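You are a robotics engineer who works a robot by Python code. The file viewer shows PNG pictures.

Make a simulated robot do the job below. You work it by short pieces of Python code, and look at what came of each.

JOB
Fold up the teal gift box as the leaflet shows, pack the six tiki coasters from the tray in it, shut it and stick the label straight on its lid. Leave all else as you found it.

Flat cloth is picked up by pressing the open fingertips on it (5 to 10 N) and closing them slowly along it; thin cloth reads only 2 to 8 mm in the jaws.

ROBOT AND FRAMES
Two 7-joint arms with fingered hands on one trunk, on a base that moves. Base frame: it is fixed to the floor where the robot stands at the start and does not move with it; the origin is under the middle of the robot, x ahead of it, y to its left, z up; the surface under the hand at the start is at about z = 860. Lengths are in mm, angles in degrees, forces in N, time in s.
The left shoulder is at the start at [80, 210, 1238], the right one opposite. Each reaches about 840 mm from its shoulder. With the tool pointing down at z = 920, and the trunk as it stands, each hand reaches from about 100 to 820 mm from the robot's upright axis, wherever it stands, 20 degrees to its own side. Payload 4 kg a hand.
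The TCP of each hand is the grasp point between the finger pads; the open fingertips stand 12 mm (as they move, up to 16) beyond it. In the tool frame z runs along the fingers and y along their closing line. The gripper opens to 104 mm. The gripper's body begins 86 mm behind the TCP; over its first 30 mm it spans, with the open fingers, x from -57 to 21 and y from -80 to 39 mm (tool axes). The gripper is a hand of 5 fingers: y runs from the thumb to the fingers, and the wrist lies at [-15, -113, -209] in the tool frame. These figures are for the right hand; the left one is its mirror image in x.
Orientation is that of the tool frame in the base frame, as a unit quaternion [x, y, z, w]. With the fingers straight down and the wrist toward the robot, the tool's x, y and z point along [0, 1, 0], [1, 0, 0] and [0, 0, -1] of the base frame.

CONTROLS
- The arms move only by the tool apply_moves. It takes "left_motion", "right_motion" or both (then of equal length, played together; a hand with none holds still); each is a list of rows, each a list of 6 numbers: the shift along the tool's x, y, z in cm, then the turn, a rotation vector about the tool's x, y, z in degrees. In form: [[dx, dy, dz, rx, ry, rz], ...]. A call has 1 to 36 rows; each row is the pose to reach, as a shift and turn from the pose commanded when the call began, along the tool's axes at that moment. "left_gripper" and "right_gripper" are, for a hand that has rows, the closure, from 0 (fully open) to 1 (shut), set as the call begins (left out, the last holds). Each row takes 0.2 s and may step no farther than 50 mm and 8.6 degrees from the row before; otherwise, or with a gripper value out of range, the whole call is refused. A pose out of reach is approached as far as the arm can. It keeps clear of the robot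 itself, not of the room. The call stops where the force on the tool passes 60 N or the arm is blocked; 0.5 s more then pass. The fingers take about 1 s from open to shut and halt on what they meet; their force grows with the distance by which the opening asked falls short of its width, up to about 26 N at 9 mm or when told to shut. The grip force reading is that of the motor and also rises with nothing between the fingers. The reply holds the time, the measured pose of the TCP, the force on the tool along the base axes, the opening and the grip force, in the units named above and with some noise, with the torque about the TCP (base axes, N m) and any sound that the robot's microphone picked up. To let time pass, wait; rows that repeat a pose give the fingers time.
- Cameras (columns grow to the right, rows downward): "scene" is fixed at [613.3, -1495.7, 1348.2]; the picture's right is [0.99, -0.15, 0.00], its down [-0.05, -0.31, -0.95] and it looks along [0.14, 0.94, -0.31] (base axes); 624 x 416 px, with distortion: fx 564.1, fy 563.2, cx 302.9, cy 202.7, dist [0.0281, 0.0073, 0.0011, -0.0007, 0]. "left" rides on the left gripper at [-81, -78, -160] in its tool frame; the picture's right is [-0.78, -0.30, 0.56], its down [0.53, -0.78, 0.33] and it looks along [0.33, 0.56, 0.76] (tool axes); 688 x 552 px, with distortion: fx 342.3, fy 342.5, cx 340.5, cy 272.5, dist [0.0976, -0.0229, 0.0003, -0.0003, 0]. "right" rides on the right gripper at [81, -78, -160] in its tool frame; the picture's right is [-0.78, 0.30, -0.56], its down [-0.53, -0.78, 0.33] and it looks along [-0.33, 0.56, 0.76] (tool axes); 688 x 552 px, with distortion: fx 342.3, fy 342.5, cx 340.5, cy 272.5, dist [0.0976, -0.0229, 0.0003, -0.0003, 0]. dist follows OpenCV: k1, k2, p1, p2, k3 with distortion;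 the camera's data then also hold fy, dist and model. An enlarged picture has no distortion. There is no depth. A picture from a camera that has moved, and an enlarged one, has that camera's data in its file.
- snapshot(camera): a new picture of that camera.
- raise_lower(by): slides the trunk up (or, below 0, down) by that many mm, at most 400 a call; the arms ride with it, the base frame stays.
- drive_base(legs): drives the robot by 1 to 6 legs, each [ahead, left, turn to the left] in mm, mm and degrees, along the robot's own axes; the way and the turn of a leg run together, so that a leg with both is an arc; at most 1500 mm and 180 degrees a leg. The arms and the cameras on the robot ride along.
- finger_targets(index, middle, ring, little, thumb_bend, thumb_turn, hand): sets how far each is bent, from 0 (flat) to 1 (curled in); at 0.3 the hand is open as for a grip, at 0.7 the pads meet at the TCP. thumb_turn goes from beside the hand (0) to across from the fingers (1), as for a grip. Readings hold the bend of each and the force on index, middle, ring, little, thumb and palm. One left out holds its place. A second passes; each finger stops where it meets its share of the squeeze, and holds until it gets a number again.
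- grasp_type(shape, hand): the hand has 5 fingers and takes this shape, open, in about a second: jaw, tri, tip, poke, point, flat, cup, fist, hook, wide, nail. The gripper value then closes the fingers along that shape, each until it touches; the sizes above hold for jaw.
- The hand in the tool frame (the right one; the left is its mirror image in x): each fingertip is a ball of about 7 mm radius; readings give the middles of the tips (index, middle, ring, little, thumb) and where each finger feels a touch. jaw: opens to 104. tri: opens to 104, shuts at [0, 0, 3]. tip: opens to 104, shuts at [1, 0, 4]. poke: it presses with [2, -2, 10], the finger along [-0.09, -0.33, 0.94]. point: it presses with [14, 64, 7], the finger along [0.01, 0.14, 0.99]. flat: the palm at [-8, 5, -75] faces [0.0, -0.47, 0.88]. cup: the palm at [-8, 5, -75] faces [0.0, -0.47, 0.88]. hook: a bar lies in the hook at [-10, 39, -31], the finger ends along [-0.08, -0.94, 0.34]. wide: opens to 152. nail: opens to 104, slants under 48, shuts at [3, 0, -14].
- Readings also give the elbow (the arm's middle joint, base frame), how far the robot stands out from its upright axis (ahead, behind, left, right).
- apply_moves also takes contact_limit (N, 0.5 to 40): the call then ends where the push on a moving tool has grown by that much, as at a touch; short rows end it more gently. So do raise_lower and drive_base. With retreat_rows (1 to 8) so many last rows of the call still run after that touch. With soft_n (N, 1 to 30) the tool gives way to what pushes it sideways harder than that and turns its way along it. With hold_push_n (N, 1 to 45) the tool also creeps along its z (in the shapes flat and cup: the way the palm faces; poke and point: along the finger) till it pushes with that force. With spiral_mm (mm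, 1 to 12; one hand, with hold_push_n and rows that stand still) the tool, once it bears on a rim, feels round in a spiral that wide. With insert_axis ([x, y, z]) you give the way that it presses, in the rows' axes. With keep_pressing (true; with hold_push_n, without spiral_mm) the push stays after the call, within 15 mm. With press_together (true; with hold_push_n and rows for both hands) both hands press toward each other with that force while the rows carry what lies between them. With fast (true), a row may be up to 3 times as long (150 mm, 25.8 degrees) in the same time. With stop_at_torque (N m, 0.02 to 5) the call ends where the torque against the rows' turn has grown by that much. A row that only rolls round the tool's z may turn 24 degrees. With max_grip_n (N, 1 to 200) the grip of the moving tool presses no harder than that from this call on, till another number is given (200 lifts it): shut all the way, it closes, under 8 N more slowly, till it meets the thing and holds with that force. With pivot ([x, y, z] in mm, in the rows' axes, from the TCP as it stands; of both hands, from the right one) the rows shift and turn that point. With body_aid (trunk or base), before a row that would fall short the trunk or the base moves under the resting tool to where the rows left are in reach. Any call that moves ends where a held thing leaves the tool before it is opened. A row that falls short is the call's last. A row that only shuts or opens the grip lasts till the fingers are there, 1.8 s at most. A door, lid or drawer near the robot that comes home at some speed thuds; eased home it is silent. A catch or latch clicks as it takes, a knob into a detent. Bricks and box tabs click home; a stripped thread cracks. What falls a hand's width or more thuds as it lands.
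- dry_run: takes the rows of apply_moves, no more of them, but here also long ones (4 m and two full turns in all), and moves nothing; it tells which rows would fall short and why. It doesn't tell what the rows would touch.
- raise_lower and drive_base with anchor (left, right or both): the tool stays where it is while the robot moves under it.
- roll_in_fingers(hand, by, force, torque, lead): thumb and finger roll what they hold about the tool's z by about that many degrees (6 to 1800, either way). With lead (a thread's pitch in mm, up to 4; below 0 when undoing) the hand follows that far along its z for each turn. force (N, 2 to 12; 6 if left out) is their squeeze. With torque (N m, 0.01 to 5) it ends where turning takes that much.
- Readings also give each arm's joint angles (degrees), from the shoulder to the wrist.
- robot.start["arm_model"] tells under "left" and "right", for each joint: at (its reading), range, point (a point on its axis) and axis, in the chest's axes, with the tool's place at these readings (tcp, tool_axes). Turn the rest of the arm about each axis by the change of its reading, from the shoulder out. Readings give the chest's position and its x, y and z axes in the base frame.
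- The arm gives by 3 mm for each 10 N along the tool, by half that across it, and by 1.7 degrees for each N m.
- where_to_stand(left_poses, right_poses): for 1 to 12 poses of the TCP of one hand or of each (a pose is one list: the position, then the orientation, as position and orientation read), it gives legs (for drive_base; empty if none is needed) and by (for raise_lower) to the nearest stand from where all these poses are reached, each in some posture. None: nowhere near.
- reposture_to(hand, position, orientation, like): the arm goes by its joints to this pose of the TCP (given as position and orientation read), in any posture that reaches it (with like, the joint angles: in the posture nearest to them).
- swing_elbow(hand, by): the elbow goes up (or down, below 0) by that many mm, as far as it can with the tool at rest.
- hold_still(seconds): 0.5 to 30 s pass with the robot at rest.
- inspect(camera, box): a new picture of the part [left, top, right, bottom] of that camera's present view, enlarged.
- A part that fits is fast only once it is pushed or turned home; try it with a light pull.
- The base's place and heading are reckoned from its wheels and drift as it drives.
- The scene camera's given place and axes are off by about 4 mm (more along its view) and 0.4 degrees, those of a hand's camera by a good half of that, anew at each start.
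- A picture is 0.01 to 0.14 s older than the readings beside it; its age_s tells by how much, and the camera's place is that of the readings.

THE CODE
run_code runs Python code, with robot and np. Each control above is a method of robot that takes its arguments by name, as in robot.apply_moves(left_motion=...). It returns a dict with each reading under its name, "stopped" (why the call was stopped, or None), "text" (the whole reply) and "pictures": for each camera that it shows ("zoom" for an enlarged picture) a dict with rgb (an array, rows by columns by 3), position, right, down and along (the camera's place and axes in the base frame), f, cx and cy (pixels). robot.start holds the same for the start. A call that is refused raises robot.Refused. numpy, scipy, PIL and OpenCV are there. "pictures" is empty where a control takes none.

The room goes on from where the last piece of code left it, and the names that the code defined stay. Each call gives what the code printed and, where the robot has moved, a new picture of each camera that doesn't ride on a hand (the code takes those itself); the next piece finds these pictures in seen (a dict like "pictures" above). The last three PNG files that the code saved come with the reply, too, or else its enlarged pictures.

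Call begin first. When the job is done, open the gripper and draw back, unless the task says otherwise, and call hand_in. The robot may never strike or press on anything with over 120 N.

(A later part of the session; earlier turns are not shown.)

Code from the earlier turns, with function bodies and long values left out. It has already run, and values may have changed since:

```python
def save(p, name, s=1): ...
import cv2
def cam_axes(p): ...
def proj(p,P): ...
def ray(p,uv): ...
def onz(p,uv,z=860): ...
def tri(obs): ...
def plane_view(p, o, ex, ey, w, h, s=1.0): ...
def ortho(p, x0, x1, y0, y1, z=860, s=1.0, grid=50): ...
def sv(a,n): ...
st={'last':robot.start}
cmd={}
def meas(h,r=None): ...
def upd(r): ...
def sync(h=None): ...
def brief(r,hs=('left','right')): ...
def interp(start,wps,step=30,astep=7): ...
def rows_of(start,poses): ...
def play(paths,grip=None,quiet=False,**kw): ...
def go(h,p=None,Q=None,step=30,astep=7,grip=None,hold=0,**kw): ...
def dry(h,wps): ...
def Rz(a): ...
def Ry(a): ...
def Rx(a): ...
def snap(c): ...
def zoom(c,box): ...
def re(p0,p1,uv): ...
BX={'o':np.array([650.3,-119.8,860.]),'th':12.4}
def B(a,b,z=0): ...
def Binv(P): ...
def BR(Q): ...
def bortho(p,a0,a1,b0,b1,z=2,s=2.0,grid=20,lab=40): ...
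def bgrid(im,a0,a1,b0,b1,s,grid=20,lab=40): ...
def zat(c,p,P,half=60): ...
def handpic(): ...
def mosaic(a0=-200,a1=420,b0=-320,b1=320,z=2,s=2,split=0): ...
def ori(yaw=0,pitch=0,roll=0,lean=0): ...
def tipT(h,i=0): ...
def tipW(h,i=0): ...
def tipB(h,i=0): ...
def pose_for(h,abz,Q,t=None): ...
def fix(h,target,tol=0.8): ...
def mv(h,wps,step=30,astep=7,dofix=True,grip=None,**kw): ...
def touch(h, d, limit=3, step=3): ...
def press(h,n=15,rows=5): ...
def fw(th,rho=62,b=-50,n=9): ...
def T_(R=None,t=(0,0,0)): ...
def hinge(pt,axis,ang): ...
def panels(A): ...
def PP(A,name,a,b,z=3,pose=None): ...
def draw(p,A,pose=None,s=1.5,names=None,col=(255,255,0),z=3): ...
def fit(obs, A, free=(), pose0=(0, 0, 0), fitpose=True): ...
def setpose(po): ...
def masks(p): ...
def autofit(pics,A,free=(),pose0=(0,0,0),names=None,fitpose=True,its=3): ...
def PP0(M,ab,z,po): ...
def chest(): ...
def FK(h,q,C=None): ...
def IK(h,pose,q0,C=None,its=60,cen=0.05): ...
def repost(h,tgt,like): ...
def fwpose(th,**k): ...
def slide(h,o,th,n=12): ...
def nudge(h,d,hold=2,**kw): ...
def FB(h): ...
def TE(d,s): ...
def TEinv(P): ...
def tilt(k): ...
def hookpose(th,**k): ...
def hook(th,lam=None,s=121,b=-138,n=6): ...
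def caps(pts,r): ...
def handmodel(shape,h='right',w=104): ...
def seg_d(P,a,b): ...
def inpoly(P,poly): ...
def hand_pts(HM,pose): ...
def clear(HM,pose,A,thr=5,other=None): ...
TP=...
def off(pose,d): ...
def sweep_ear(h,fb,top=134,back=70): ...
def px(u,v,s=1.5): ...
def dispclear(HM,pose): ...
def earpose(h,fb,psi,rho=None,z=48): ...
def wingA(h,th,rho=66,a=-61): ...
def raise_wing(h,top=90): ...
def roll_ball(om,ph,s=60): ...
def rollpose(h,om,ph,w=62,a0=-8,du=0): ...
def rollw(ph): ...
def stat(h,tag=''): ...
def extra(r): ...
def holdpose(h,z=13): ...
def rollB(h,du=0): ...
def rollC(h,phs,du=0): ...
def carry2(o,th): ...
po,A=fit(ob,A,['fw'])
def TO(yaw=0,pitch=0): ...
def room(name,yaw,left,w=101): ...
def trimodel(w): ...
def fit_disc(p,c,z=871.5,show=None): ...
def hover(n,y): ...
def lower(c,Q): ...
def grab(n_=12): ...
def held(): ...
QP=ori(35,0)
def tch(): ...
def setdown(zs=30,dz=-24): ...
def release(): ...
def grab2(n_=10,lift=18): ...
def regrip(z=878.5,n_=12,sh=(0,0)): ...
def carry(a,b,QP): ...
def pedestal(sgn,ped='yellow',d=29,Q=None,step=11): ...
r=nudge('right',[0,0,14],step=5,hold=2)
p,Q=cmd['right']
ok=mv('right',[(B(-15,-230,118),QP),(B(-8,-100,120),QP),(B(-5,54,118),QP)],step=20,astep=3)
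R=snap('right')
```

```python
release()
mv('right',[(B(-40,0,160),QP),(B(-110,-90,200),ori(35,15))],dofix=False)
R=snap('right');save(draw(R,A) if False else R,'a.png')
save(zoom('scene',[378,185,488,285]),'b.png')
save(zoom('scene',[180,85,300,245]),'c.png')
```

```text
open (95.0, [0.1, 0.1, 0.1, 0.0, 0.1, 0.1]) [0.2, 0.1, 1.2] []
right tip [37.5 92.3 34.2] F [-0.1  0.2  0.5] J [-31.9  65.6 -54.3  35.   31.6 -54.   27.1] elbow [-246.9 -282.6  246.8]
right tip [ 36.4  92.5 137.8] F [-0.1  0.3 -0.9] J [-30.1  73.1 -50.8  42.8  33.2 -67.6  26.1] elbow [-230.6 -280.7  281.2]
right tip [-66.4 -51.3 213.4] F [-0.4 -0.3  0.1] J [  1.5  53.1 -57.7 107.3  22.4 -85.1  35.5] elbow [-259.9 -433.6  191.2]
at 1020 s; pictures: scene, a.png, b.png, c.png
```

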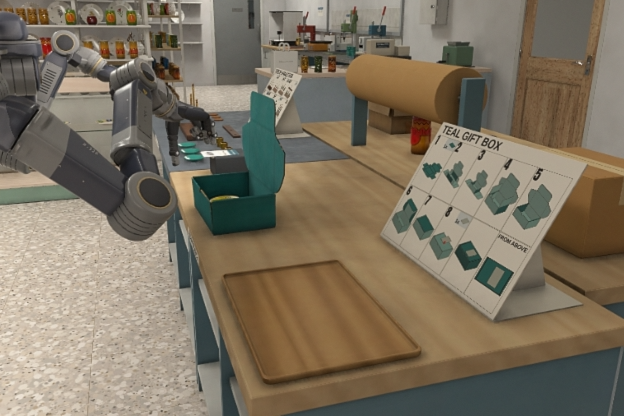

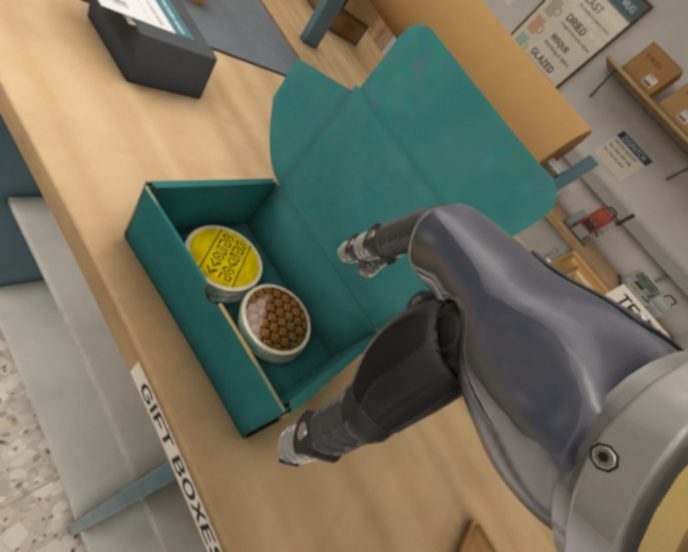

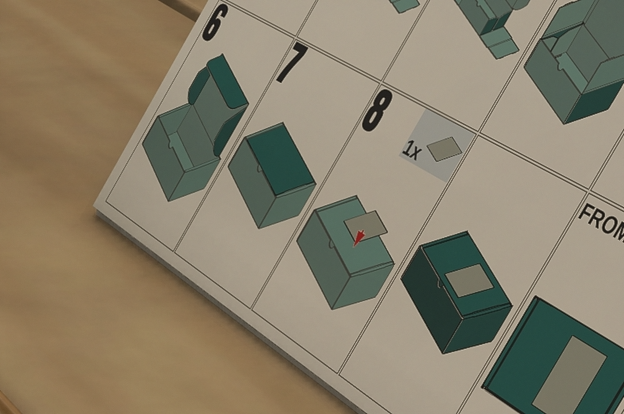

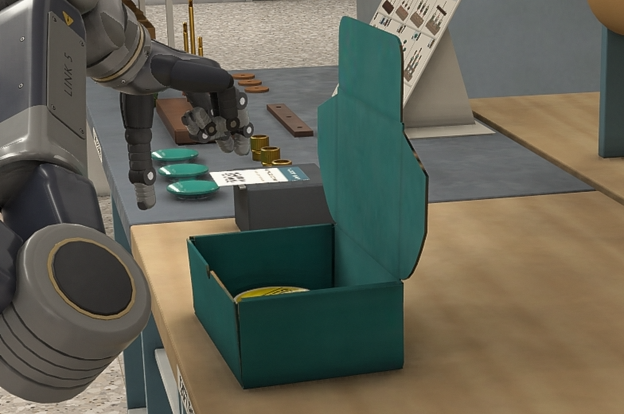

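```python
mv('right',[(B(-170,-260,220),ori(45,25))],dofix=False)
r=upd(robot.grasp_type(shape='point',hand='right'))
r=upd(robot.drive_base(legs=[[0,215,0]]));sync();print(r['robot x, y, heading'],r['stopped'])
R=snap('right');L=snap('left');Sc=snap('scene')
sv(draw(R,A),'a.png');sv(draw(L,A),'b.png')
print(Binv(meas('left')[0]),Binv(meas('right')[0]),TP)
```

```text
right tip [-136.8 -215.2  242.1] F [-0.5 -0.2  0.3] J [ 51.2  30.9 -58.4 134.2  51.5 -80.3  -4.1] elbow [-422.1 -524.4  116.9]
[103.2, -179.1, 8.7] None
[-180.7  448.1  247.6] [-153.8  -41.8  221.2] {'right': {'point': array([14.3, 62.7,  0.2]), 'poke': array([2. , 1. , 2.6])}, 'left': {'point': array([-14.3,  62.7,   0.2]), 'poke': array([-2. ,  1. ,  2.6])}}
at 1026 s; pictures: scene, a.png, b.png
```

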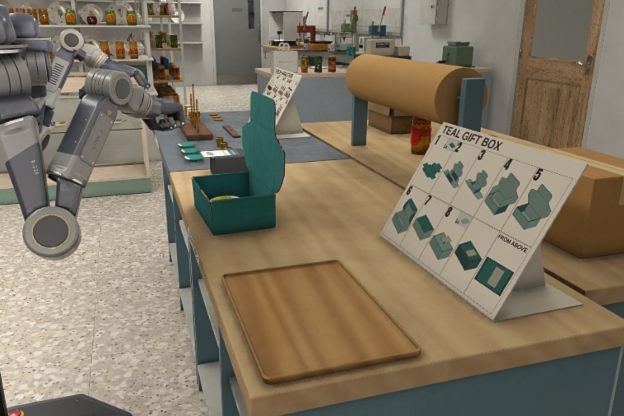

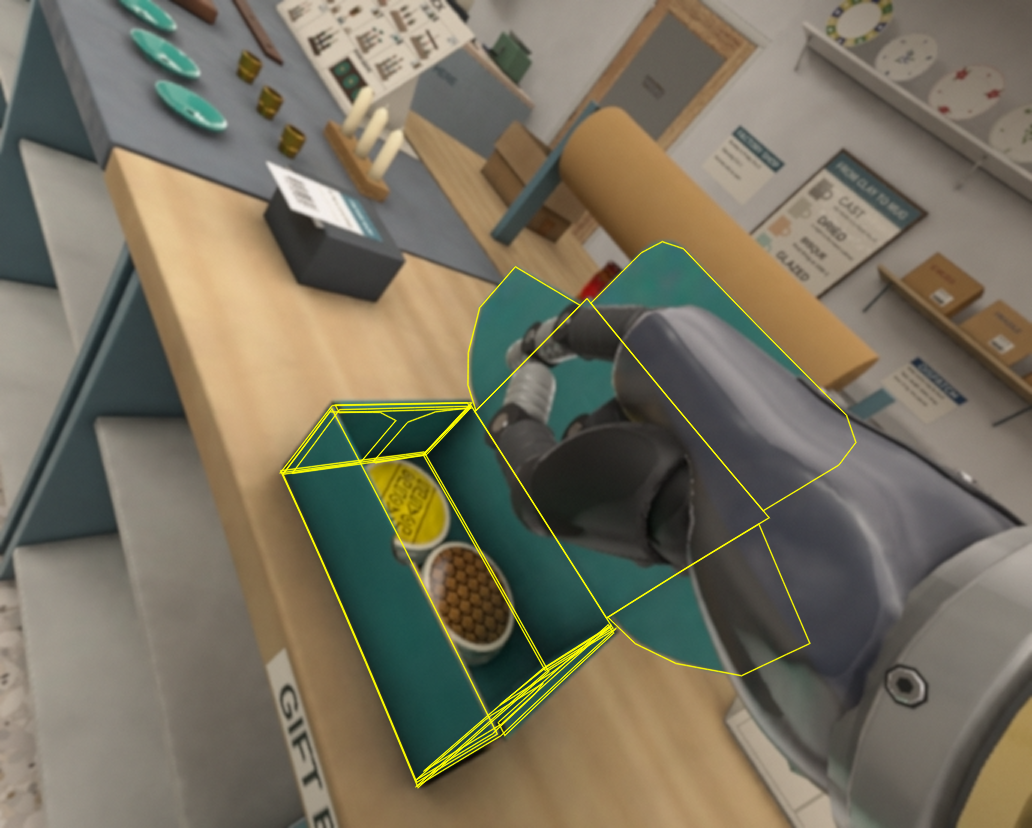

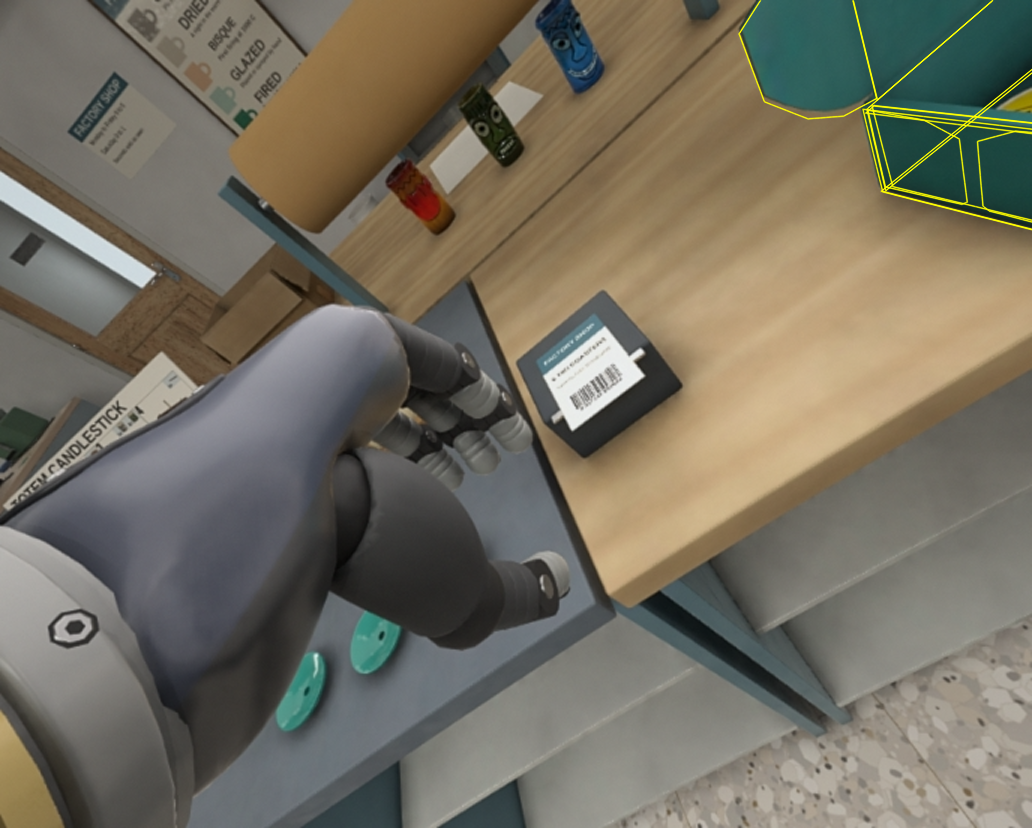

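```python
def LP(A_,n,a,b,z): 
    M=panels(A_)[n][0];return (M@np.array([a,b,z,1.]))[:3]
def dust_pose(h,th,Q,r=57,hh=102,z=-7):
    s=1 if h=='left' else -1;k='dl' if s>0 else 'dr'
    return pose_for(h,LP({**A,k:th},k,160.5+hh,s*(106.5+r),z),Q,TP[h]['point'])
def hold_pose(h,b,pitch=0,s=20,dz=0):
    return (B(*(LP(A,'tuck',311+s,b,1.5)+[0,0,dz])),ori(0,pitch))
HP_=hold_pose('left',45,8);print(Binv(HP_[0]))
print(dry('left',[hold_pose('left',45,8,dz=100),HP_])[:300])
print(clear(handmodel('jaw','left',38),HP_,A,8))
HMp=handmodel('point','right')
for yaw,pitch in[(70,30),(70,45),(85,45),(60,45),(75,60)]:
    Q=ori(yaw,pitch);print(yaw,pitch,dry('right',[dust_pose('right',t,Q) for t in(-15,0,30,60,90,120,135)])[:200])
    for t in(0,45,90,135): print('   ',t,clear(HMp,dust_pose('right',t,Q),{**A,'dr':t},8,other=(handmodel('jaw','left',3),HP_)))
```

```text
[ 84.3  45.  254.4]
every row is in reach
left fingertips at the last pose, as now bent (base frame): [[740.0, -38.0, 1115.0], [736.0, -22.0, 1115.0], [732.0, -5.0, 1118.0], [729.0, 9.0, 1131.0], [685.0, -43.0, 1108.0]]
['index-tuck 8']
70 30 every row is in reach
right fingertips at the last pose, as now bent (base frame): [[690.0, -163.0, 1047.0], [701.0, -254.0, 1063.0], [716.0, -261.0, 1065.0], [727.0, -265.0, 1069.0], [681.0, -203.0, 
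    0 ['index-dr -5', 'tip-dr -3']
    45 ['index-dr 4', 'tip-dr 0']
    90 ['tip-dr -0']
    135 ['tip-dr -0']
70 45 every row is in reach
right fingertips at the last pose, as now bent (base frame): [[690.0, -163.0, 1047.0], [701.0, -255.0, 1039.0], [716.0, -263.0, 1040.0], [727.0, -267.0, 1043.0], [681.0, -203.0, 
    0 ['index-dr -6', 'tip-dr -4']
    45 ['index-dr 6', 'tip-dr 0']
    90 ['tip-dr 0']
    135 ['tip-dr -0']
85 45 right hand would fall short: row 1, 2, 3 (row 1: joint 4 at its end (1 is at the shoulder); short by 40.0 mm and 5.0 degrees; another posture of the arm reaches the last pose; with body_aid the robot 
    0 ['index-dr -2', 'tip-dr -0']
    45 ['tip-dr 0']
    90 ['tip-dr -0']
    135 ['tip-dr -0']
60 45 every row is in reach
right fingertips at the last pose, as now bent (base frame): [[690.0, -163.0, 1047.0], [684.0, -256.0, 1039.0], [698.0, -266.0, 1040.0], [708.0, -272.0, 1043.0], [674.0, -201.0, 
    0 ['index-dr -9', 'tip-dr -6']
    45 ['index-dr 3', 'tip-dr 0']
    90 ['tip-dr 0']
    135 ['tip-dr -0']
75 60 right hand would fall short: row 1, 2, 3 (row 1: joint 4 at its end (1 is at the shoulder); short by 27.0 mm and 4.0 degrees; another posture of the arm reaches the last pose; with body_aid the robot 
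    0 ['index-dr -5', 'tip-dr -3']
    45 ['tip-dr 0']
    90 ['tip-dr 0']
    135 ['tip-dr -0']
at 1026 s; pictures: scene
```

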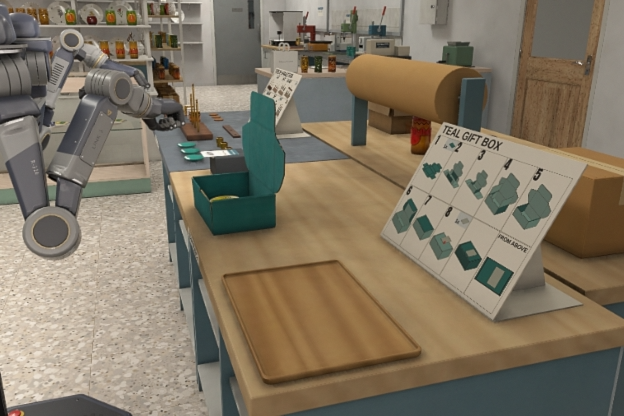

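```python
QD={'right':ori(70,30),'left':ori(-70,30)}
w0=pose_for('right',(20,-260,200),QD['right'],TP['right']['point'])
w1=pose_for('right',(102,-225,190),QD['right'],TP['right']['point'])
w2=pose_for('right',(102,-163,186),QD['right'],TP['right']['point'])
print(dry('right',[w0,w1,w2])[:300])
print(clear(HMp,w1,A,10),clear(HMp,w2,A,10))
mv('right',[(B(-120,-260,230),ori(55,28)),w0])
mv('left',[(B(-60,250,340),ori(0,15)),hold_pose('left',45,8,dz=90)])
R=snap('right');L=snap('left')
sv(draw(R,A),'a.png');sv(draw(L,A),'b.png')
```

```text
right hand would fall short: row 2 (row 2: joint 4 at its end (1 is at the shoulder); short by 9.0 mm and 0.0 degrees; another posture of the arm reaches the last pose; with body_aid the robot looks for a place from which the rows are in reach)
right fingertips at the last pose, as now bent (base fr
[] ['index-dr 7', 'tip-dr 9']
right tip [  18.3 -261.8  199.1] F [0.8 0.1 0.7] J [ 45.9  65.4 -38.1  39.  102.3 -98.7 -86. ] elbow [-315.9 -389.8  240.7]
left tip [111.3  42.3 343.9] F [-0.5  0.   0. ] J [ 14.2  95.3 -62.7  74.1  48.1 -93.3  53.1] elbow [-157.9  312.7  397.2]
at 1037 s; pictures: scene, a.png, b.png
```

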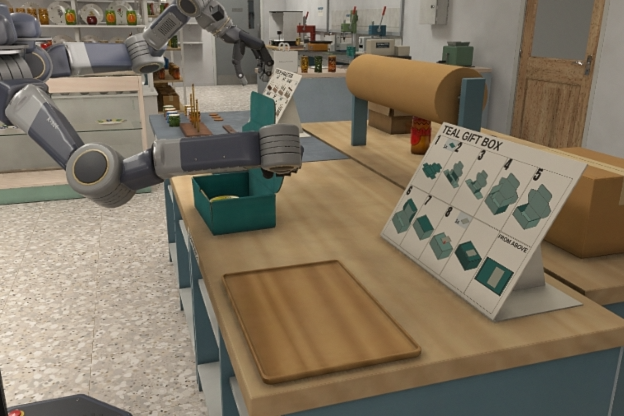

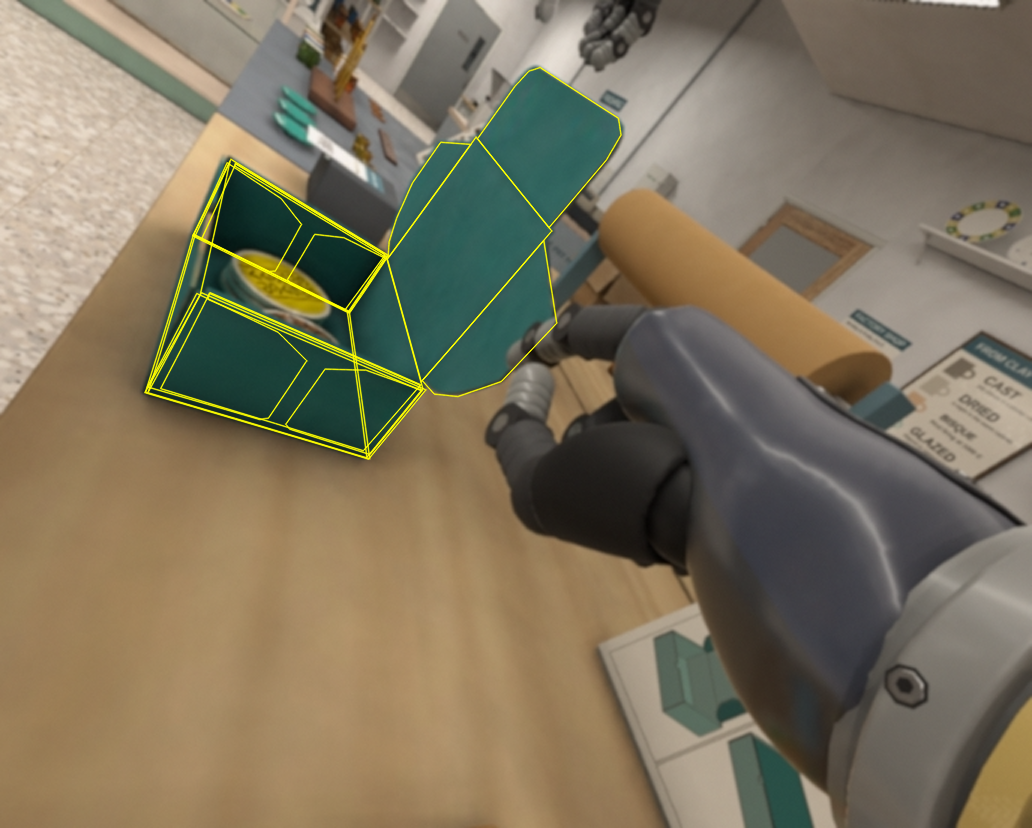

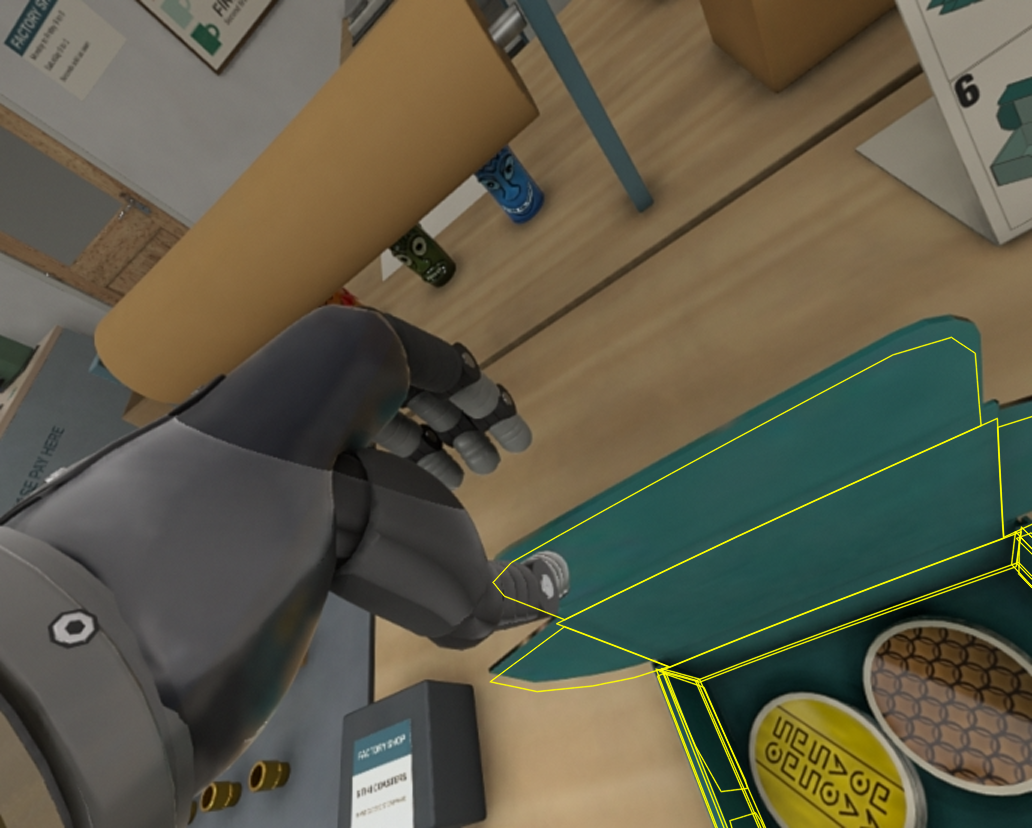

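```python
tp=TP['right']['point']
for yaw,pitch in[(60,30),(55,25),(60,15),(65,15)]:
    Q=ori(yaw,pitch);W=[pose_for('right',(107,-222,190),Q,tp),pose_for('right',(107,-165,186),Q,tp)]
    print(yaw,pitch,dry('right',W)[:130].split('\n')[0],clear(HMp,W[0],A,8),clear(HMp,W[1],A,8))
hp=hold_pose('left',45,8);hp=(hp[0]+Rz(BX['th']).apply([3,0,0]),hp[1])
mv('left',[hp],step=15)
r=upd(robot.apply_moves(left_motion=[[0]*6]*8,left_gripper=1.0,max_grip_n=6));brief(r,['left']);print(r['left_touch'] if 'left_touch' in r else None)
R=snap('right');sv(draw(R,A),'a.png')
```

```text
60 30 every row is in reach [] []
55 25 every row is in reach [] ['thumb-dr 6']
60 15 every row is in reach [] ['thumb-dr 6']
65 15 every row is in reach [] []
left tip [114.5  36.4 253.3] F [-0.1 -0.5  0. ] J [ 16.1  85.5 -69.2  79.3  41.4 -86.9  58.6] elbow [-160.1  323.   344.5]
L p [ 715.6  -38.5 1113.6] cmd-p [-0.1  0.  -0.4] dR 0.5 F [ 0.1 -0.6  0.7] w 0.1 ff [3.5 0.2 0.7 1.3 6.1 0.1]
  >> left joints allow a turn about the tool's z of: [120.0, -90.0]
[[-5.4, -1.7, 4.2], [11.3, -1.7, 1.9], [27.4, -1.6, -1.0], [43.3, 0.3, -13.3], [0.6, -5.0, 3.8]]
at 1044 s; pictures: scene, a.png
```

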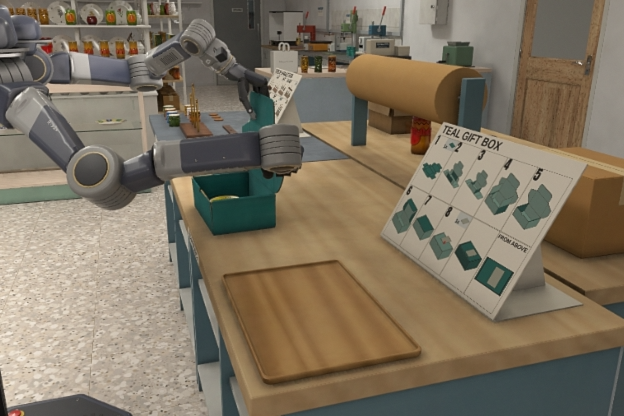

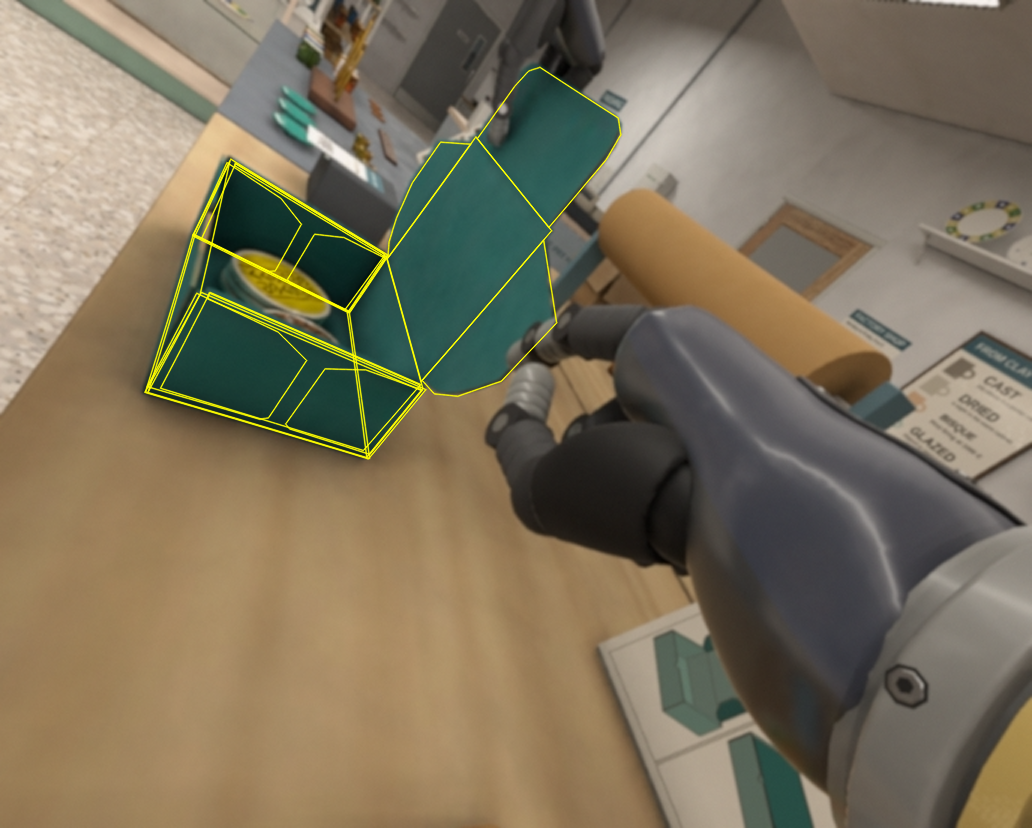

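```python
Q=ori(60,30)
mv('right',[pose_for('right',(107,-222,190),Q,tp),pose_for('right',(107,-165,186),Q,tp)],step=20)
def dsweep(h,t0,t1,dt=6,yaw=None,**kw):
    s=1 if h=='right' else -1
    ts=np.linspace(t0,t1,int(np.ceil(abs(t1-t0)/dt))+1)
    W=[dust_pose(h,t,ori(s*np.interp(t,[0,30,90,135],[60,70,70,70]),30),**kw) for t in ts]
    r=play({h:interp(cmd[h],W,12,5)+[W[-1]]*2},quiet=True)
    print(h,'tip',tipB(h),'F',FB(h),'ff',r[h+'_finger forces'],'| other F',FB('left' if h=='right' else 'right'),r['stopped'],extra(r))
dsweep('right',-10,45)
dsweep('right',45,90)
A['dr']=90
R=snap('right');L=snap('left');sv(draw(R,A),'a.png');sv(draw(L,A),'b.png')
```

```text
right tip [ 107.1 -166.   187.1] F [-1.   0.3  0.3] J [ 36.7  61.1 -39.9  47.6  98.4 -77.  -73.7] elbow [-289.3 -351.9  214.9]
right tip [  44.9 -155.7  183.4] F [ 2.1 -2.6  0. ] ff [2.8, 0.0, 0.0, 0.0, 0.0, 0.1] | other F [-1.1 -0.5  0. ] None []
right tip [  24.4 -114.4  188.2] F [ 0.3 -1.9  0.4] ff [1.6, 0.0, 0.0, 0.0, 0.0, 0.0] | other F [-0.4  1.2  0.8] None []
at 1053 s; pictures: scene, a.png, b.png
```

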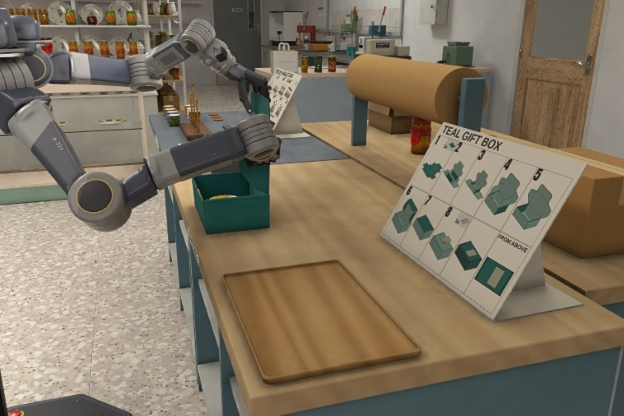

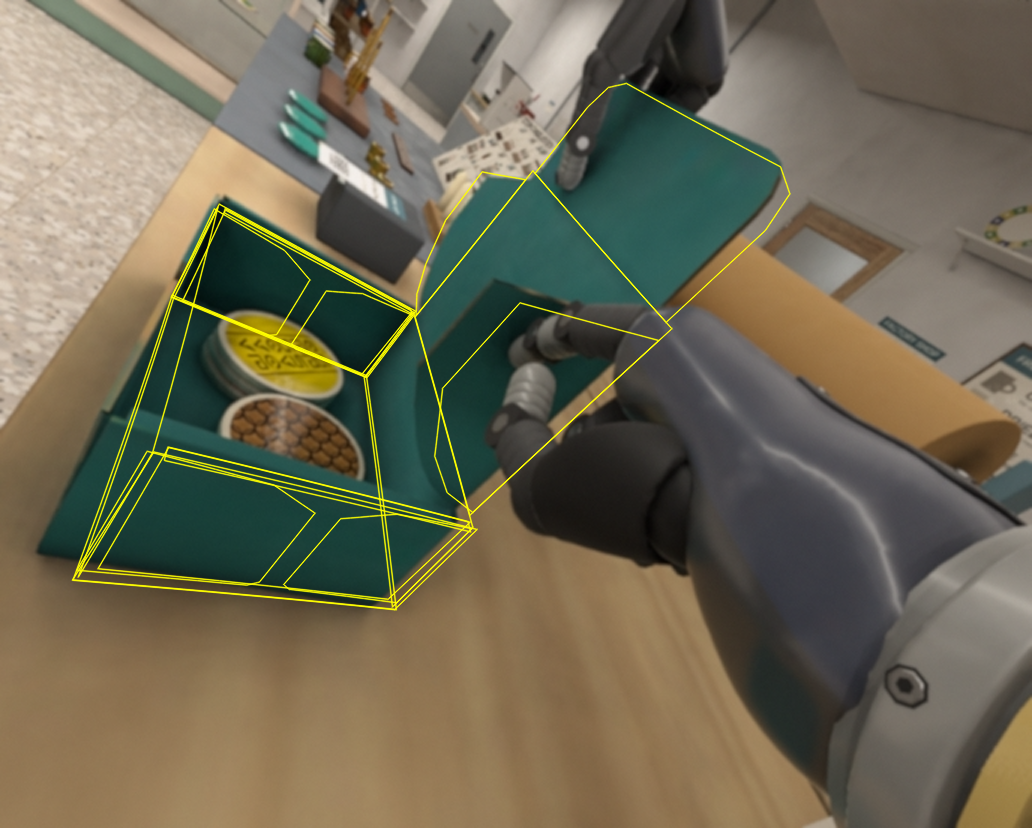

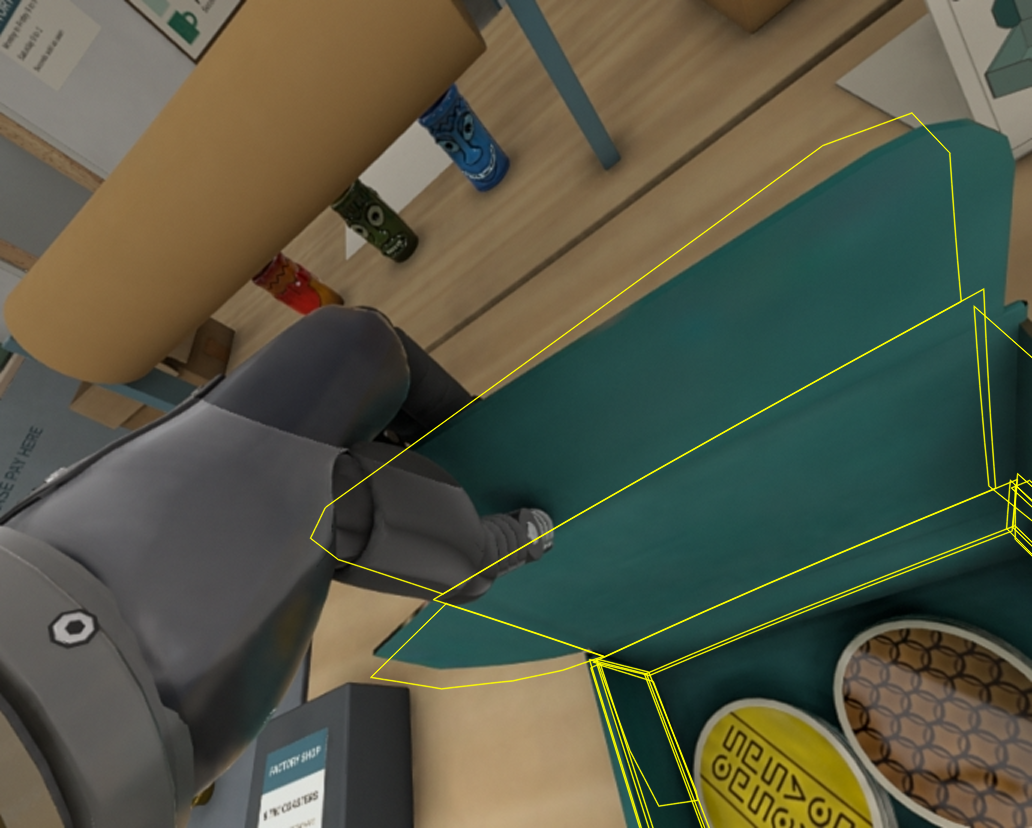

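```python
def crop(p,box,s,name,grid=50,gain=1.5):
    l,t,r_,b=box
    im=cv2.resize(np.clip(p['rgb'].astype(float)*gain,0,255).astype(np.uint8),None,fx=s,fy=s,interpolation=cv2.INTER_CUBIC)[int(t*s):int(b*s),int(l*s):int(r_*s)].copy()
    sv(im,name)
crop(R,(0,40,560,420),2,'a.png')
Z=zoom('scene',[180,130,300,245]);save(Z,'b.png');print(Z['rgb'].shape)
```

```text
(414, 624, 3)
at 1053 s; pictures: a.png, b.png
```

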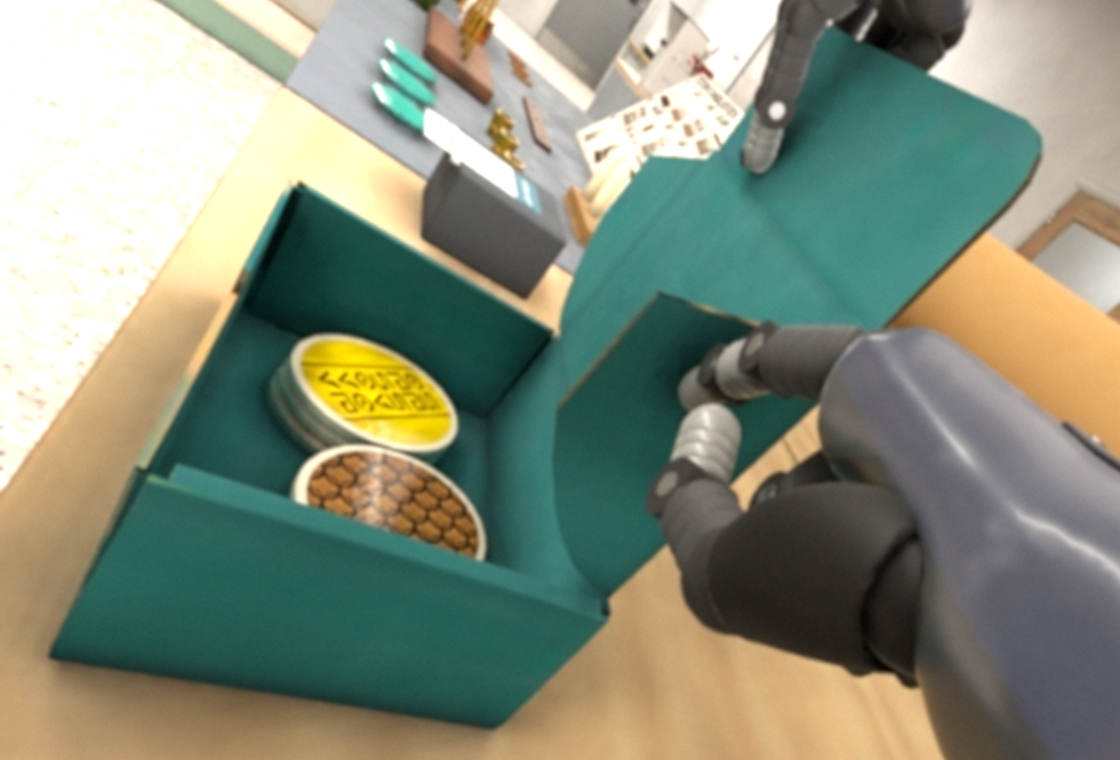

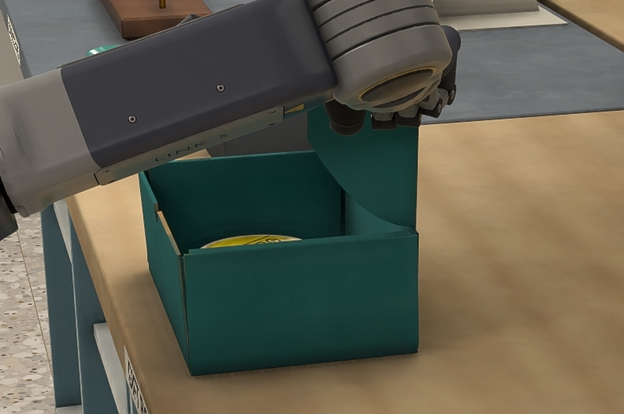

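```python
o=lambda n,a,b,z,u,v:(R,2,n,a,b,z,(u,v+80))
obs=[o('sr',-78,-118,0,51,656),o('sr',78,-118,0,493,727),o('sr',-78,-201.5,0,148,476),o('sr',78,-201.5,0,607,617),o('sl',-78,201.5,0,300,182),o('sl',78,201.5,0,556,333),o('dr',279,-180,3,660,292),o('dr',227,-180,3,557,408),o('dl',279,180,3,650,156)]
po,AA=fit(obs,A,free=('lid','dr'))
sv(draw(R,AA,po),'a.png')
```

```text
pose [-6.2  8.8 -4.1] {'lid': -3.3, 'dr': 88.4} res mm [-1.4 -0.8  2.1  0.6  0.5  0.3  0.2  0.2  0.5 -0.2 -0.5 -1.2  0.  -0.2 -0.3  0.2  0.7 -0.4]
at 1053 s; pictures: a.png
```

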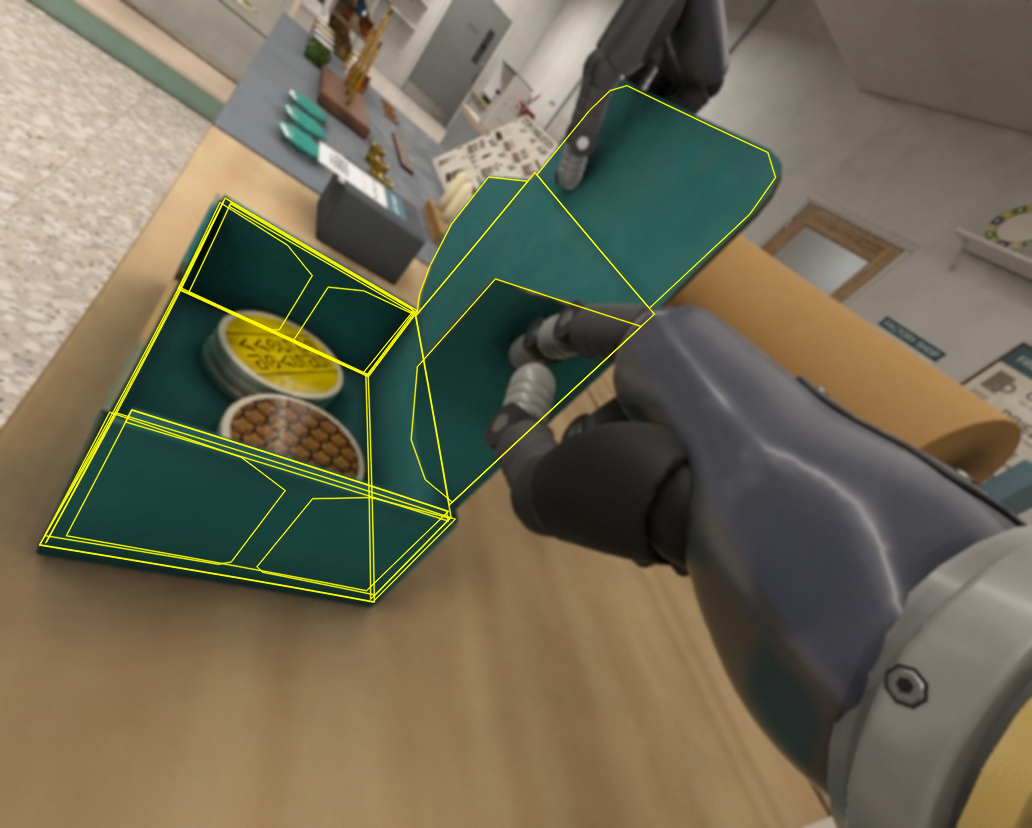

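```python
setpose(po);A.update(lid=AA['lid'],dr=88)
dsweep('right',92,123,dt=5)
R1=snap('right');sv(draw(R1,{**A,'dr':123}),'a.png')
dsweep('right',120,62,dt=8)
R=snap('right');sv(draw(R,{**A,'dr':85}),'b.png')
```

```text
BX {'o': array([631.9, -91.5, 860. ]), 'th': np.float64(8.195891625177705)}
right tip [ 28.1 -81.8 185.7] F [-0.9 -1.9 -0.2] ff [1.8, 0.1, 0.0, 0.0, 0.1, 0.0] | other F [-0.2  1.2  2.2] None []
right tip [  36.8 -140.   188.7] F [0.2 0.6 0.4] ff [0.0, 0.1, 0.1, 0.0, 0.1, 0.0] | other F [-1.   0.1  1.4] None []
at 1058 s; pictures: scene, a.png, b.png
```

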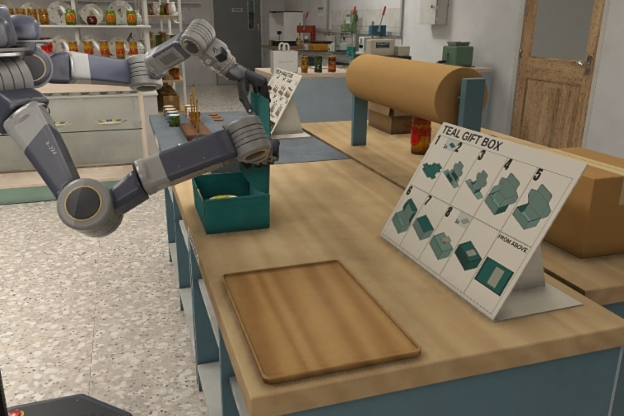

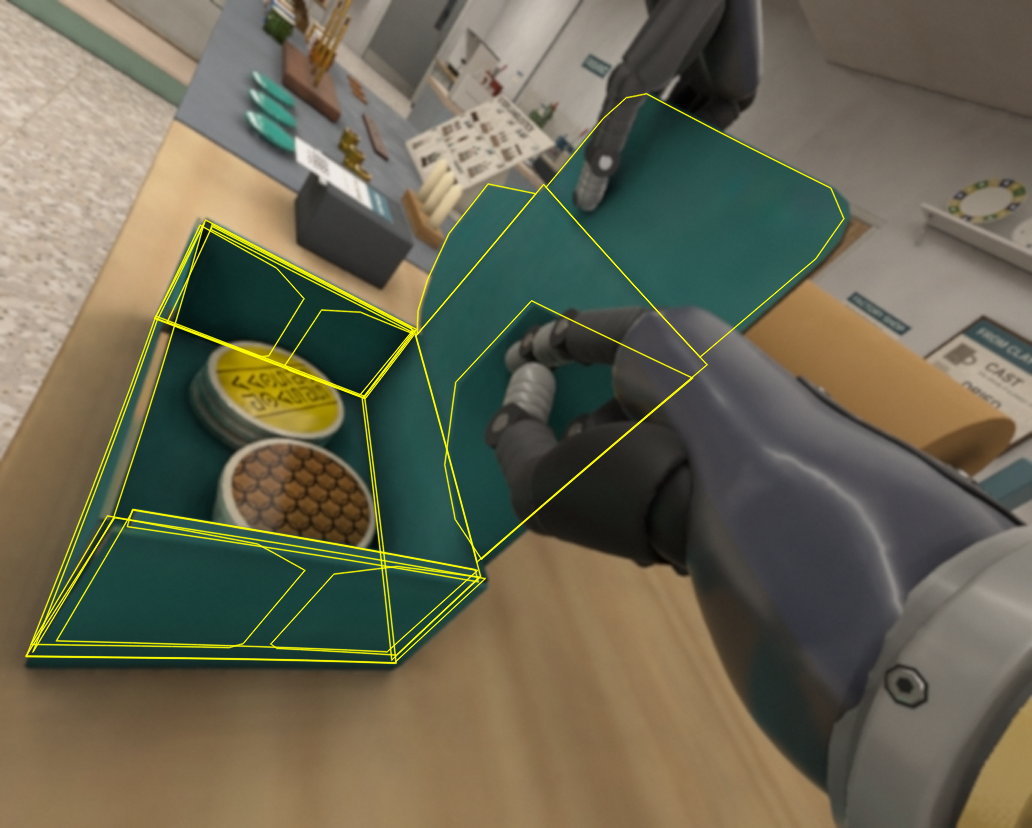

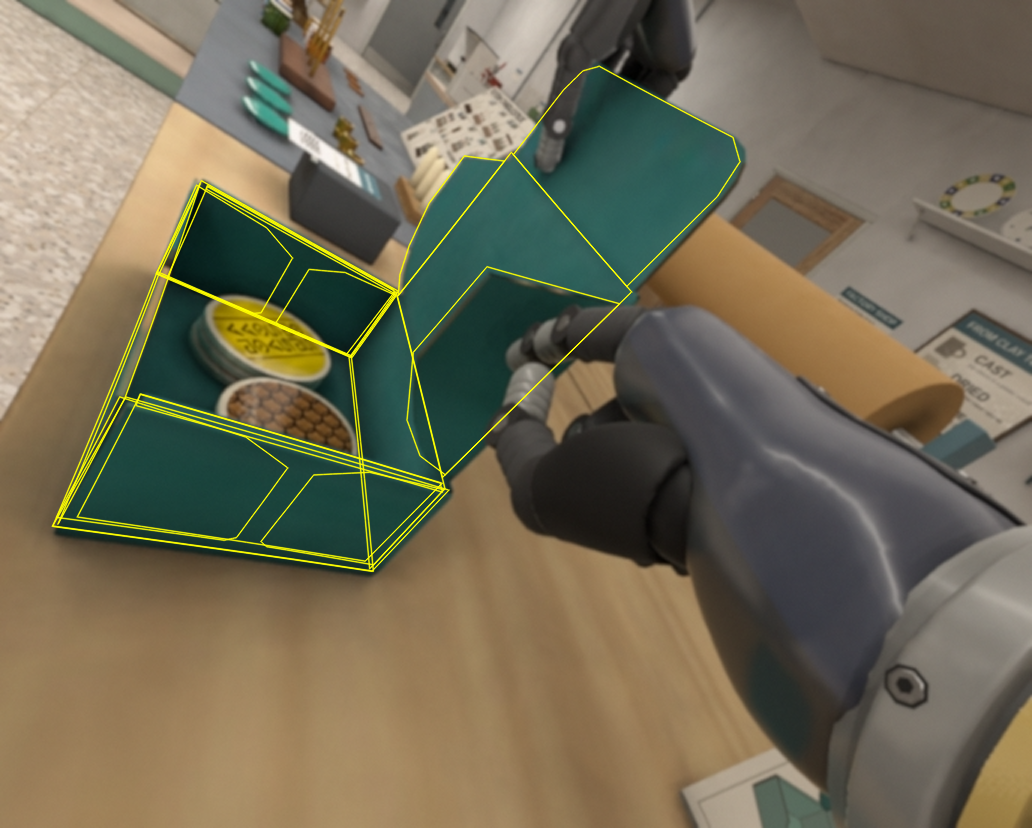

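```python
Z=zoom('right',[20,100,460,400]);print(Z['rgb'].shape);sv(np.clip(cv2.resize(Z['rgb'],None,fx=1.5,fy=1.5,interpolation=cv2.INTER_CUBIC)*1.5,0,255).astype(np.uint8),'a.png')
```

```text
(548, 688, 3)
at 1058 s; pictures: a.png
```

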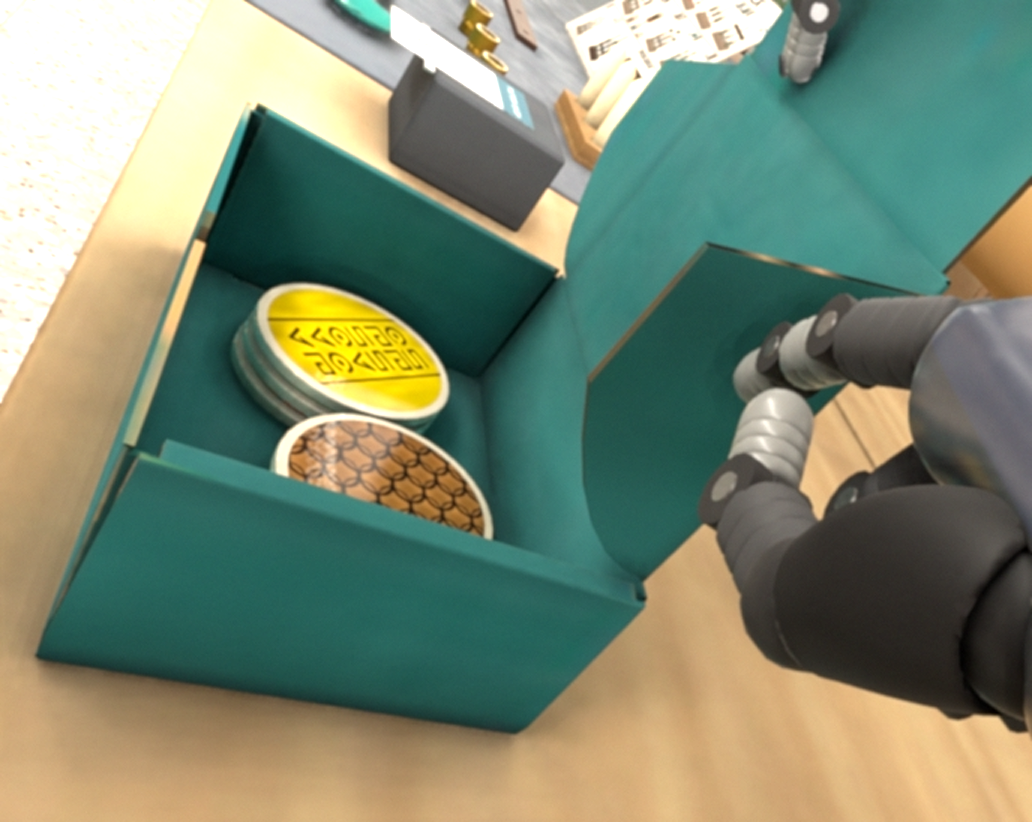

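```python
o=lambda n,a,b,z,u,v:(Z,1.5,n,a,b,z,(u,v))
obs=[o('sr',-78,-118,0,37,655),o('sr',78,-118,0,516,733),o('sr',-78,-201.5,0,138,456),o('sr',78,-201.5,0,644,604),o('sl',-78,201.5,0,260,104),o('sl',78,201.5,0,560,270),o('dr',279,-180,3,707,242),o('dr',227,-180,3,586,378),o('dl',279,180,3,665,61),o('lid',311,-106.5,1.5,947,279)]
po,AA=fit(obs,A,free=('lid','dr'))
sv(draw(Z,AA,po,names=['dr','lid','sr','pr']),'a.png')
```

```text
pose [ 1.3 -0.7 -0. ] {'lid': -3.2, 'dr': 83.2} res mm [-1.1  0.   1.8  0.1  0.4 -0.2  0.1  0.1 -0.5  0.2 -0.3  0.4  0.3 -0.6  0.3  0.2  1.9 -1.3 -1.4 -0.3]
at 1058 s; pictures: a.png
```

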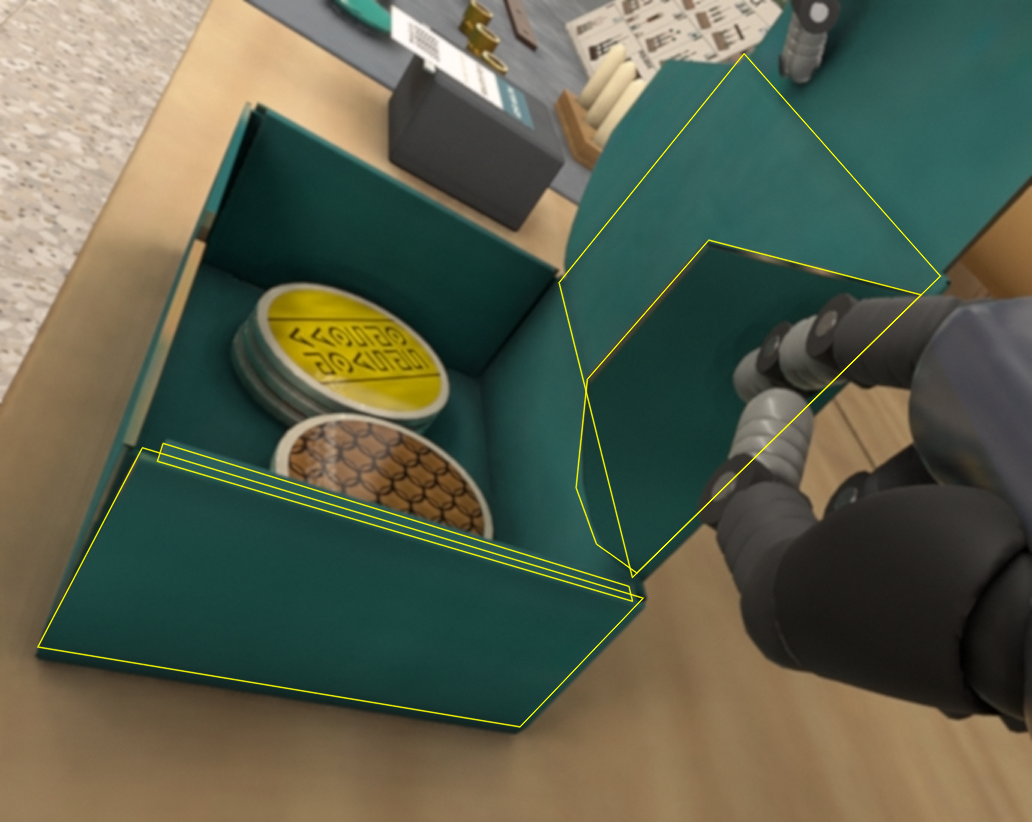

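```python
setpose(po);A.update(lid=AA['lid'],dr=83)
dsweep('right',70,131,dt=6)
dsweep('right',128,62,dt=8)
A['dr']=91
Z=zoom('right',[20,100,460,400]);sv(draw(Z,A,names=['dr','lid','sr','pr']),'a.png')
```

```text
BX {'o': array([633.3, -92. , 860. ]), 'th': np.float64(8.172764433774278)}
right tip [ 34.  -74.5 183.8] F [-0.6 -0.8 -0.2] ff [1.9, 0.0, 0.0, 0.1, 0.0, 0.1] | other F [0.2 1.7 1. ] None []
right tip [  34.3 -139.   187.3] F [ 0.9 -0.2  0.2] ff [0.0, 0.0, 0.0, 0.1, 0.1, 0.0] | other F [-0.8  1.1  0.3] None []
at 1064 s; pictures: scene, a.png
```

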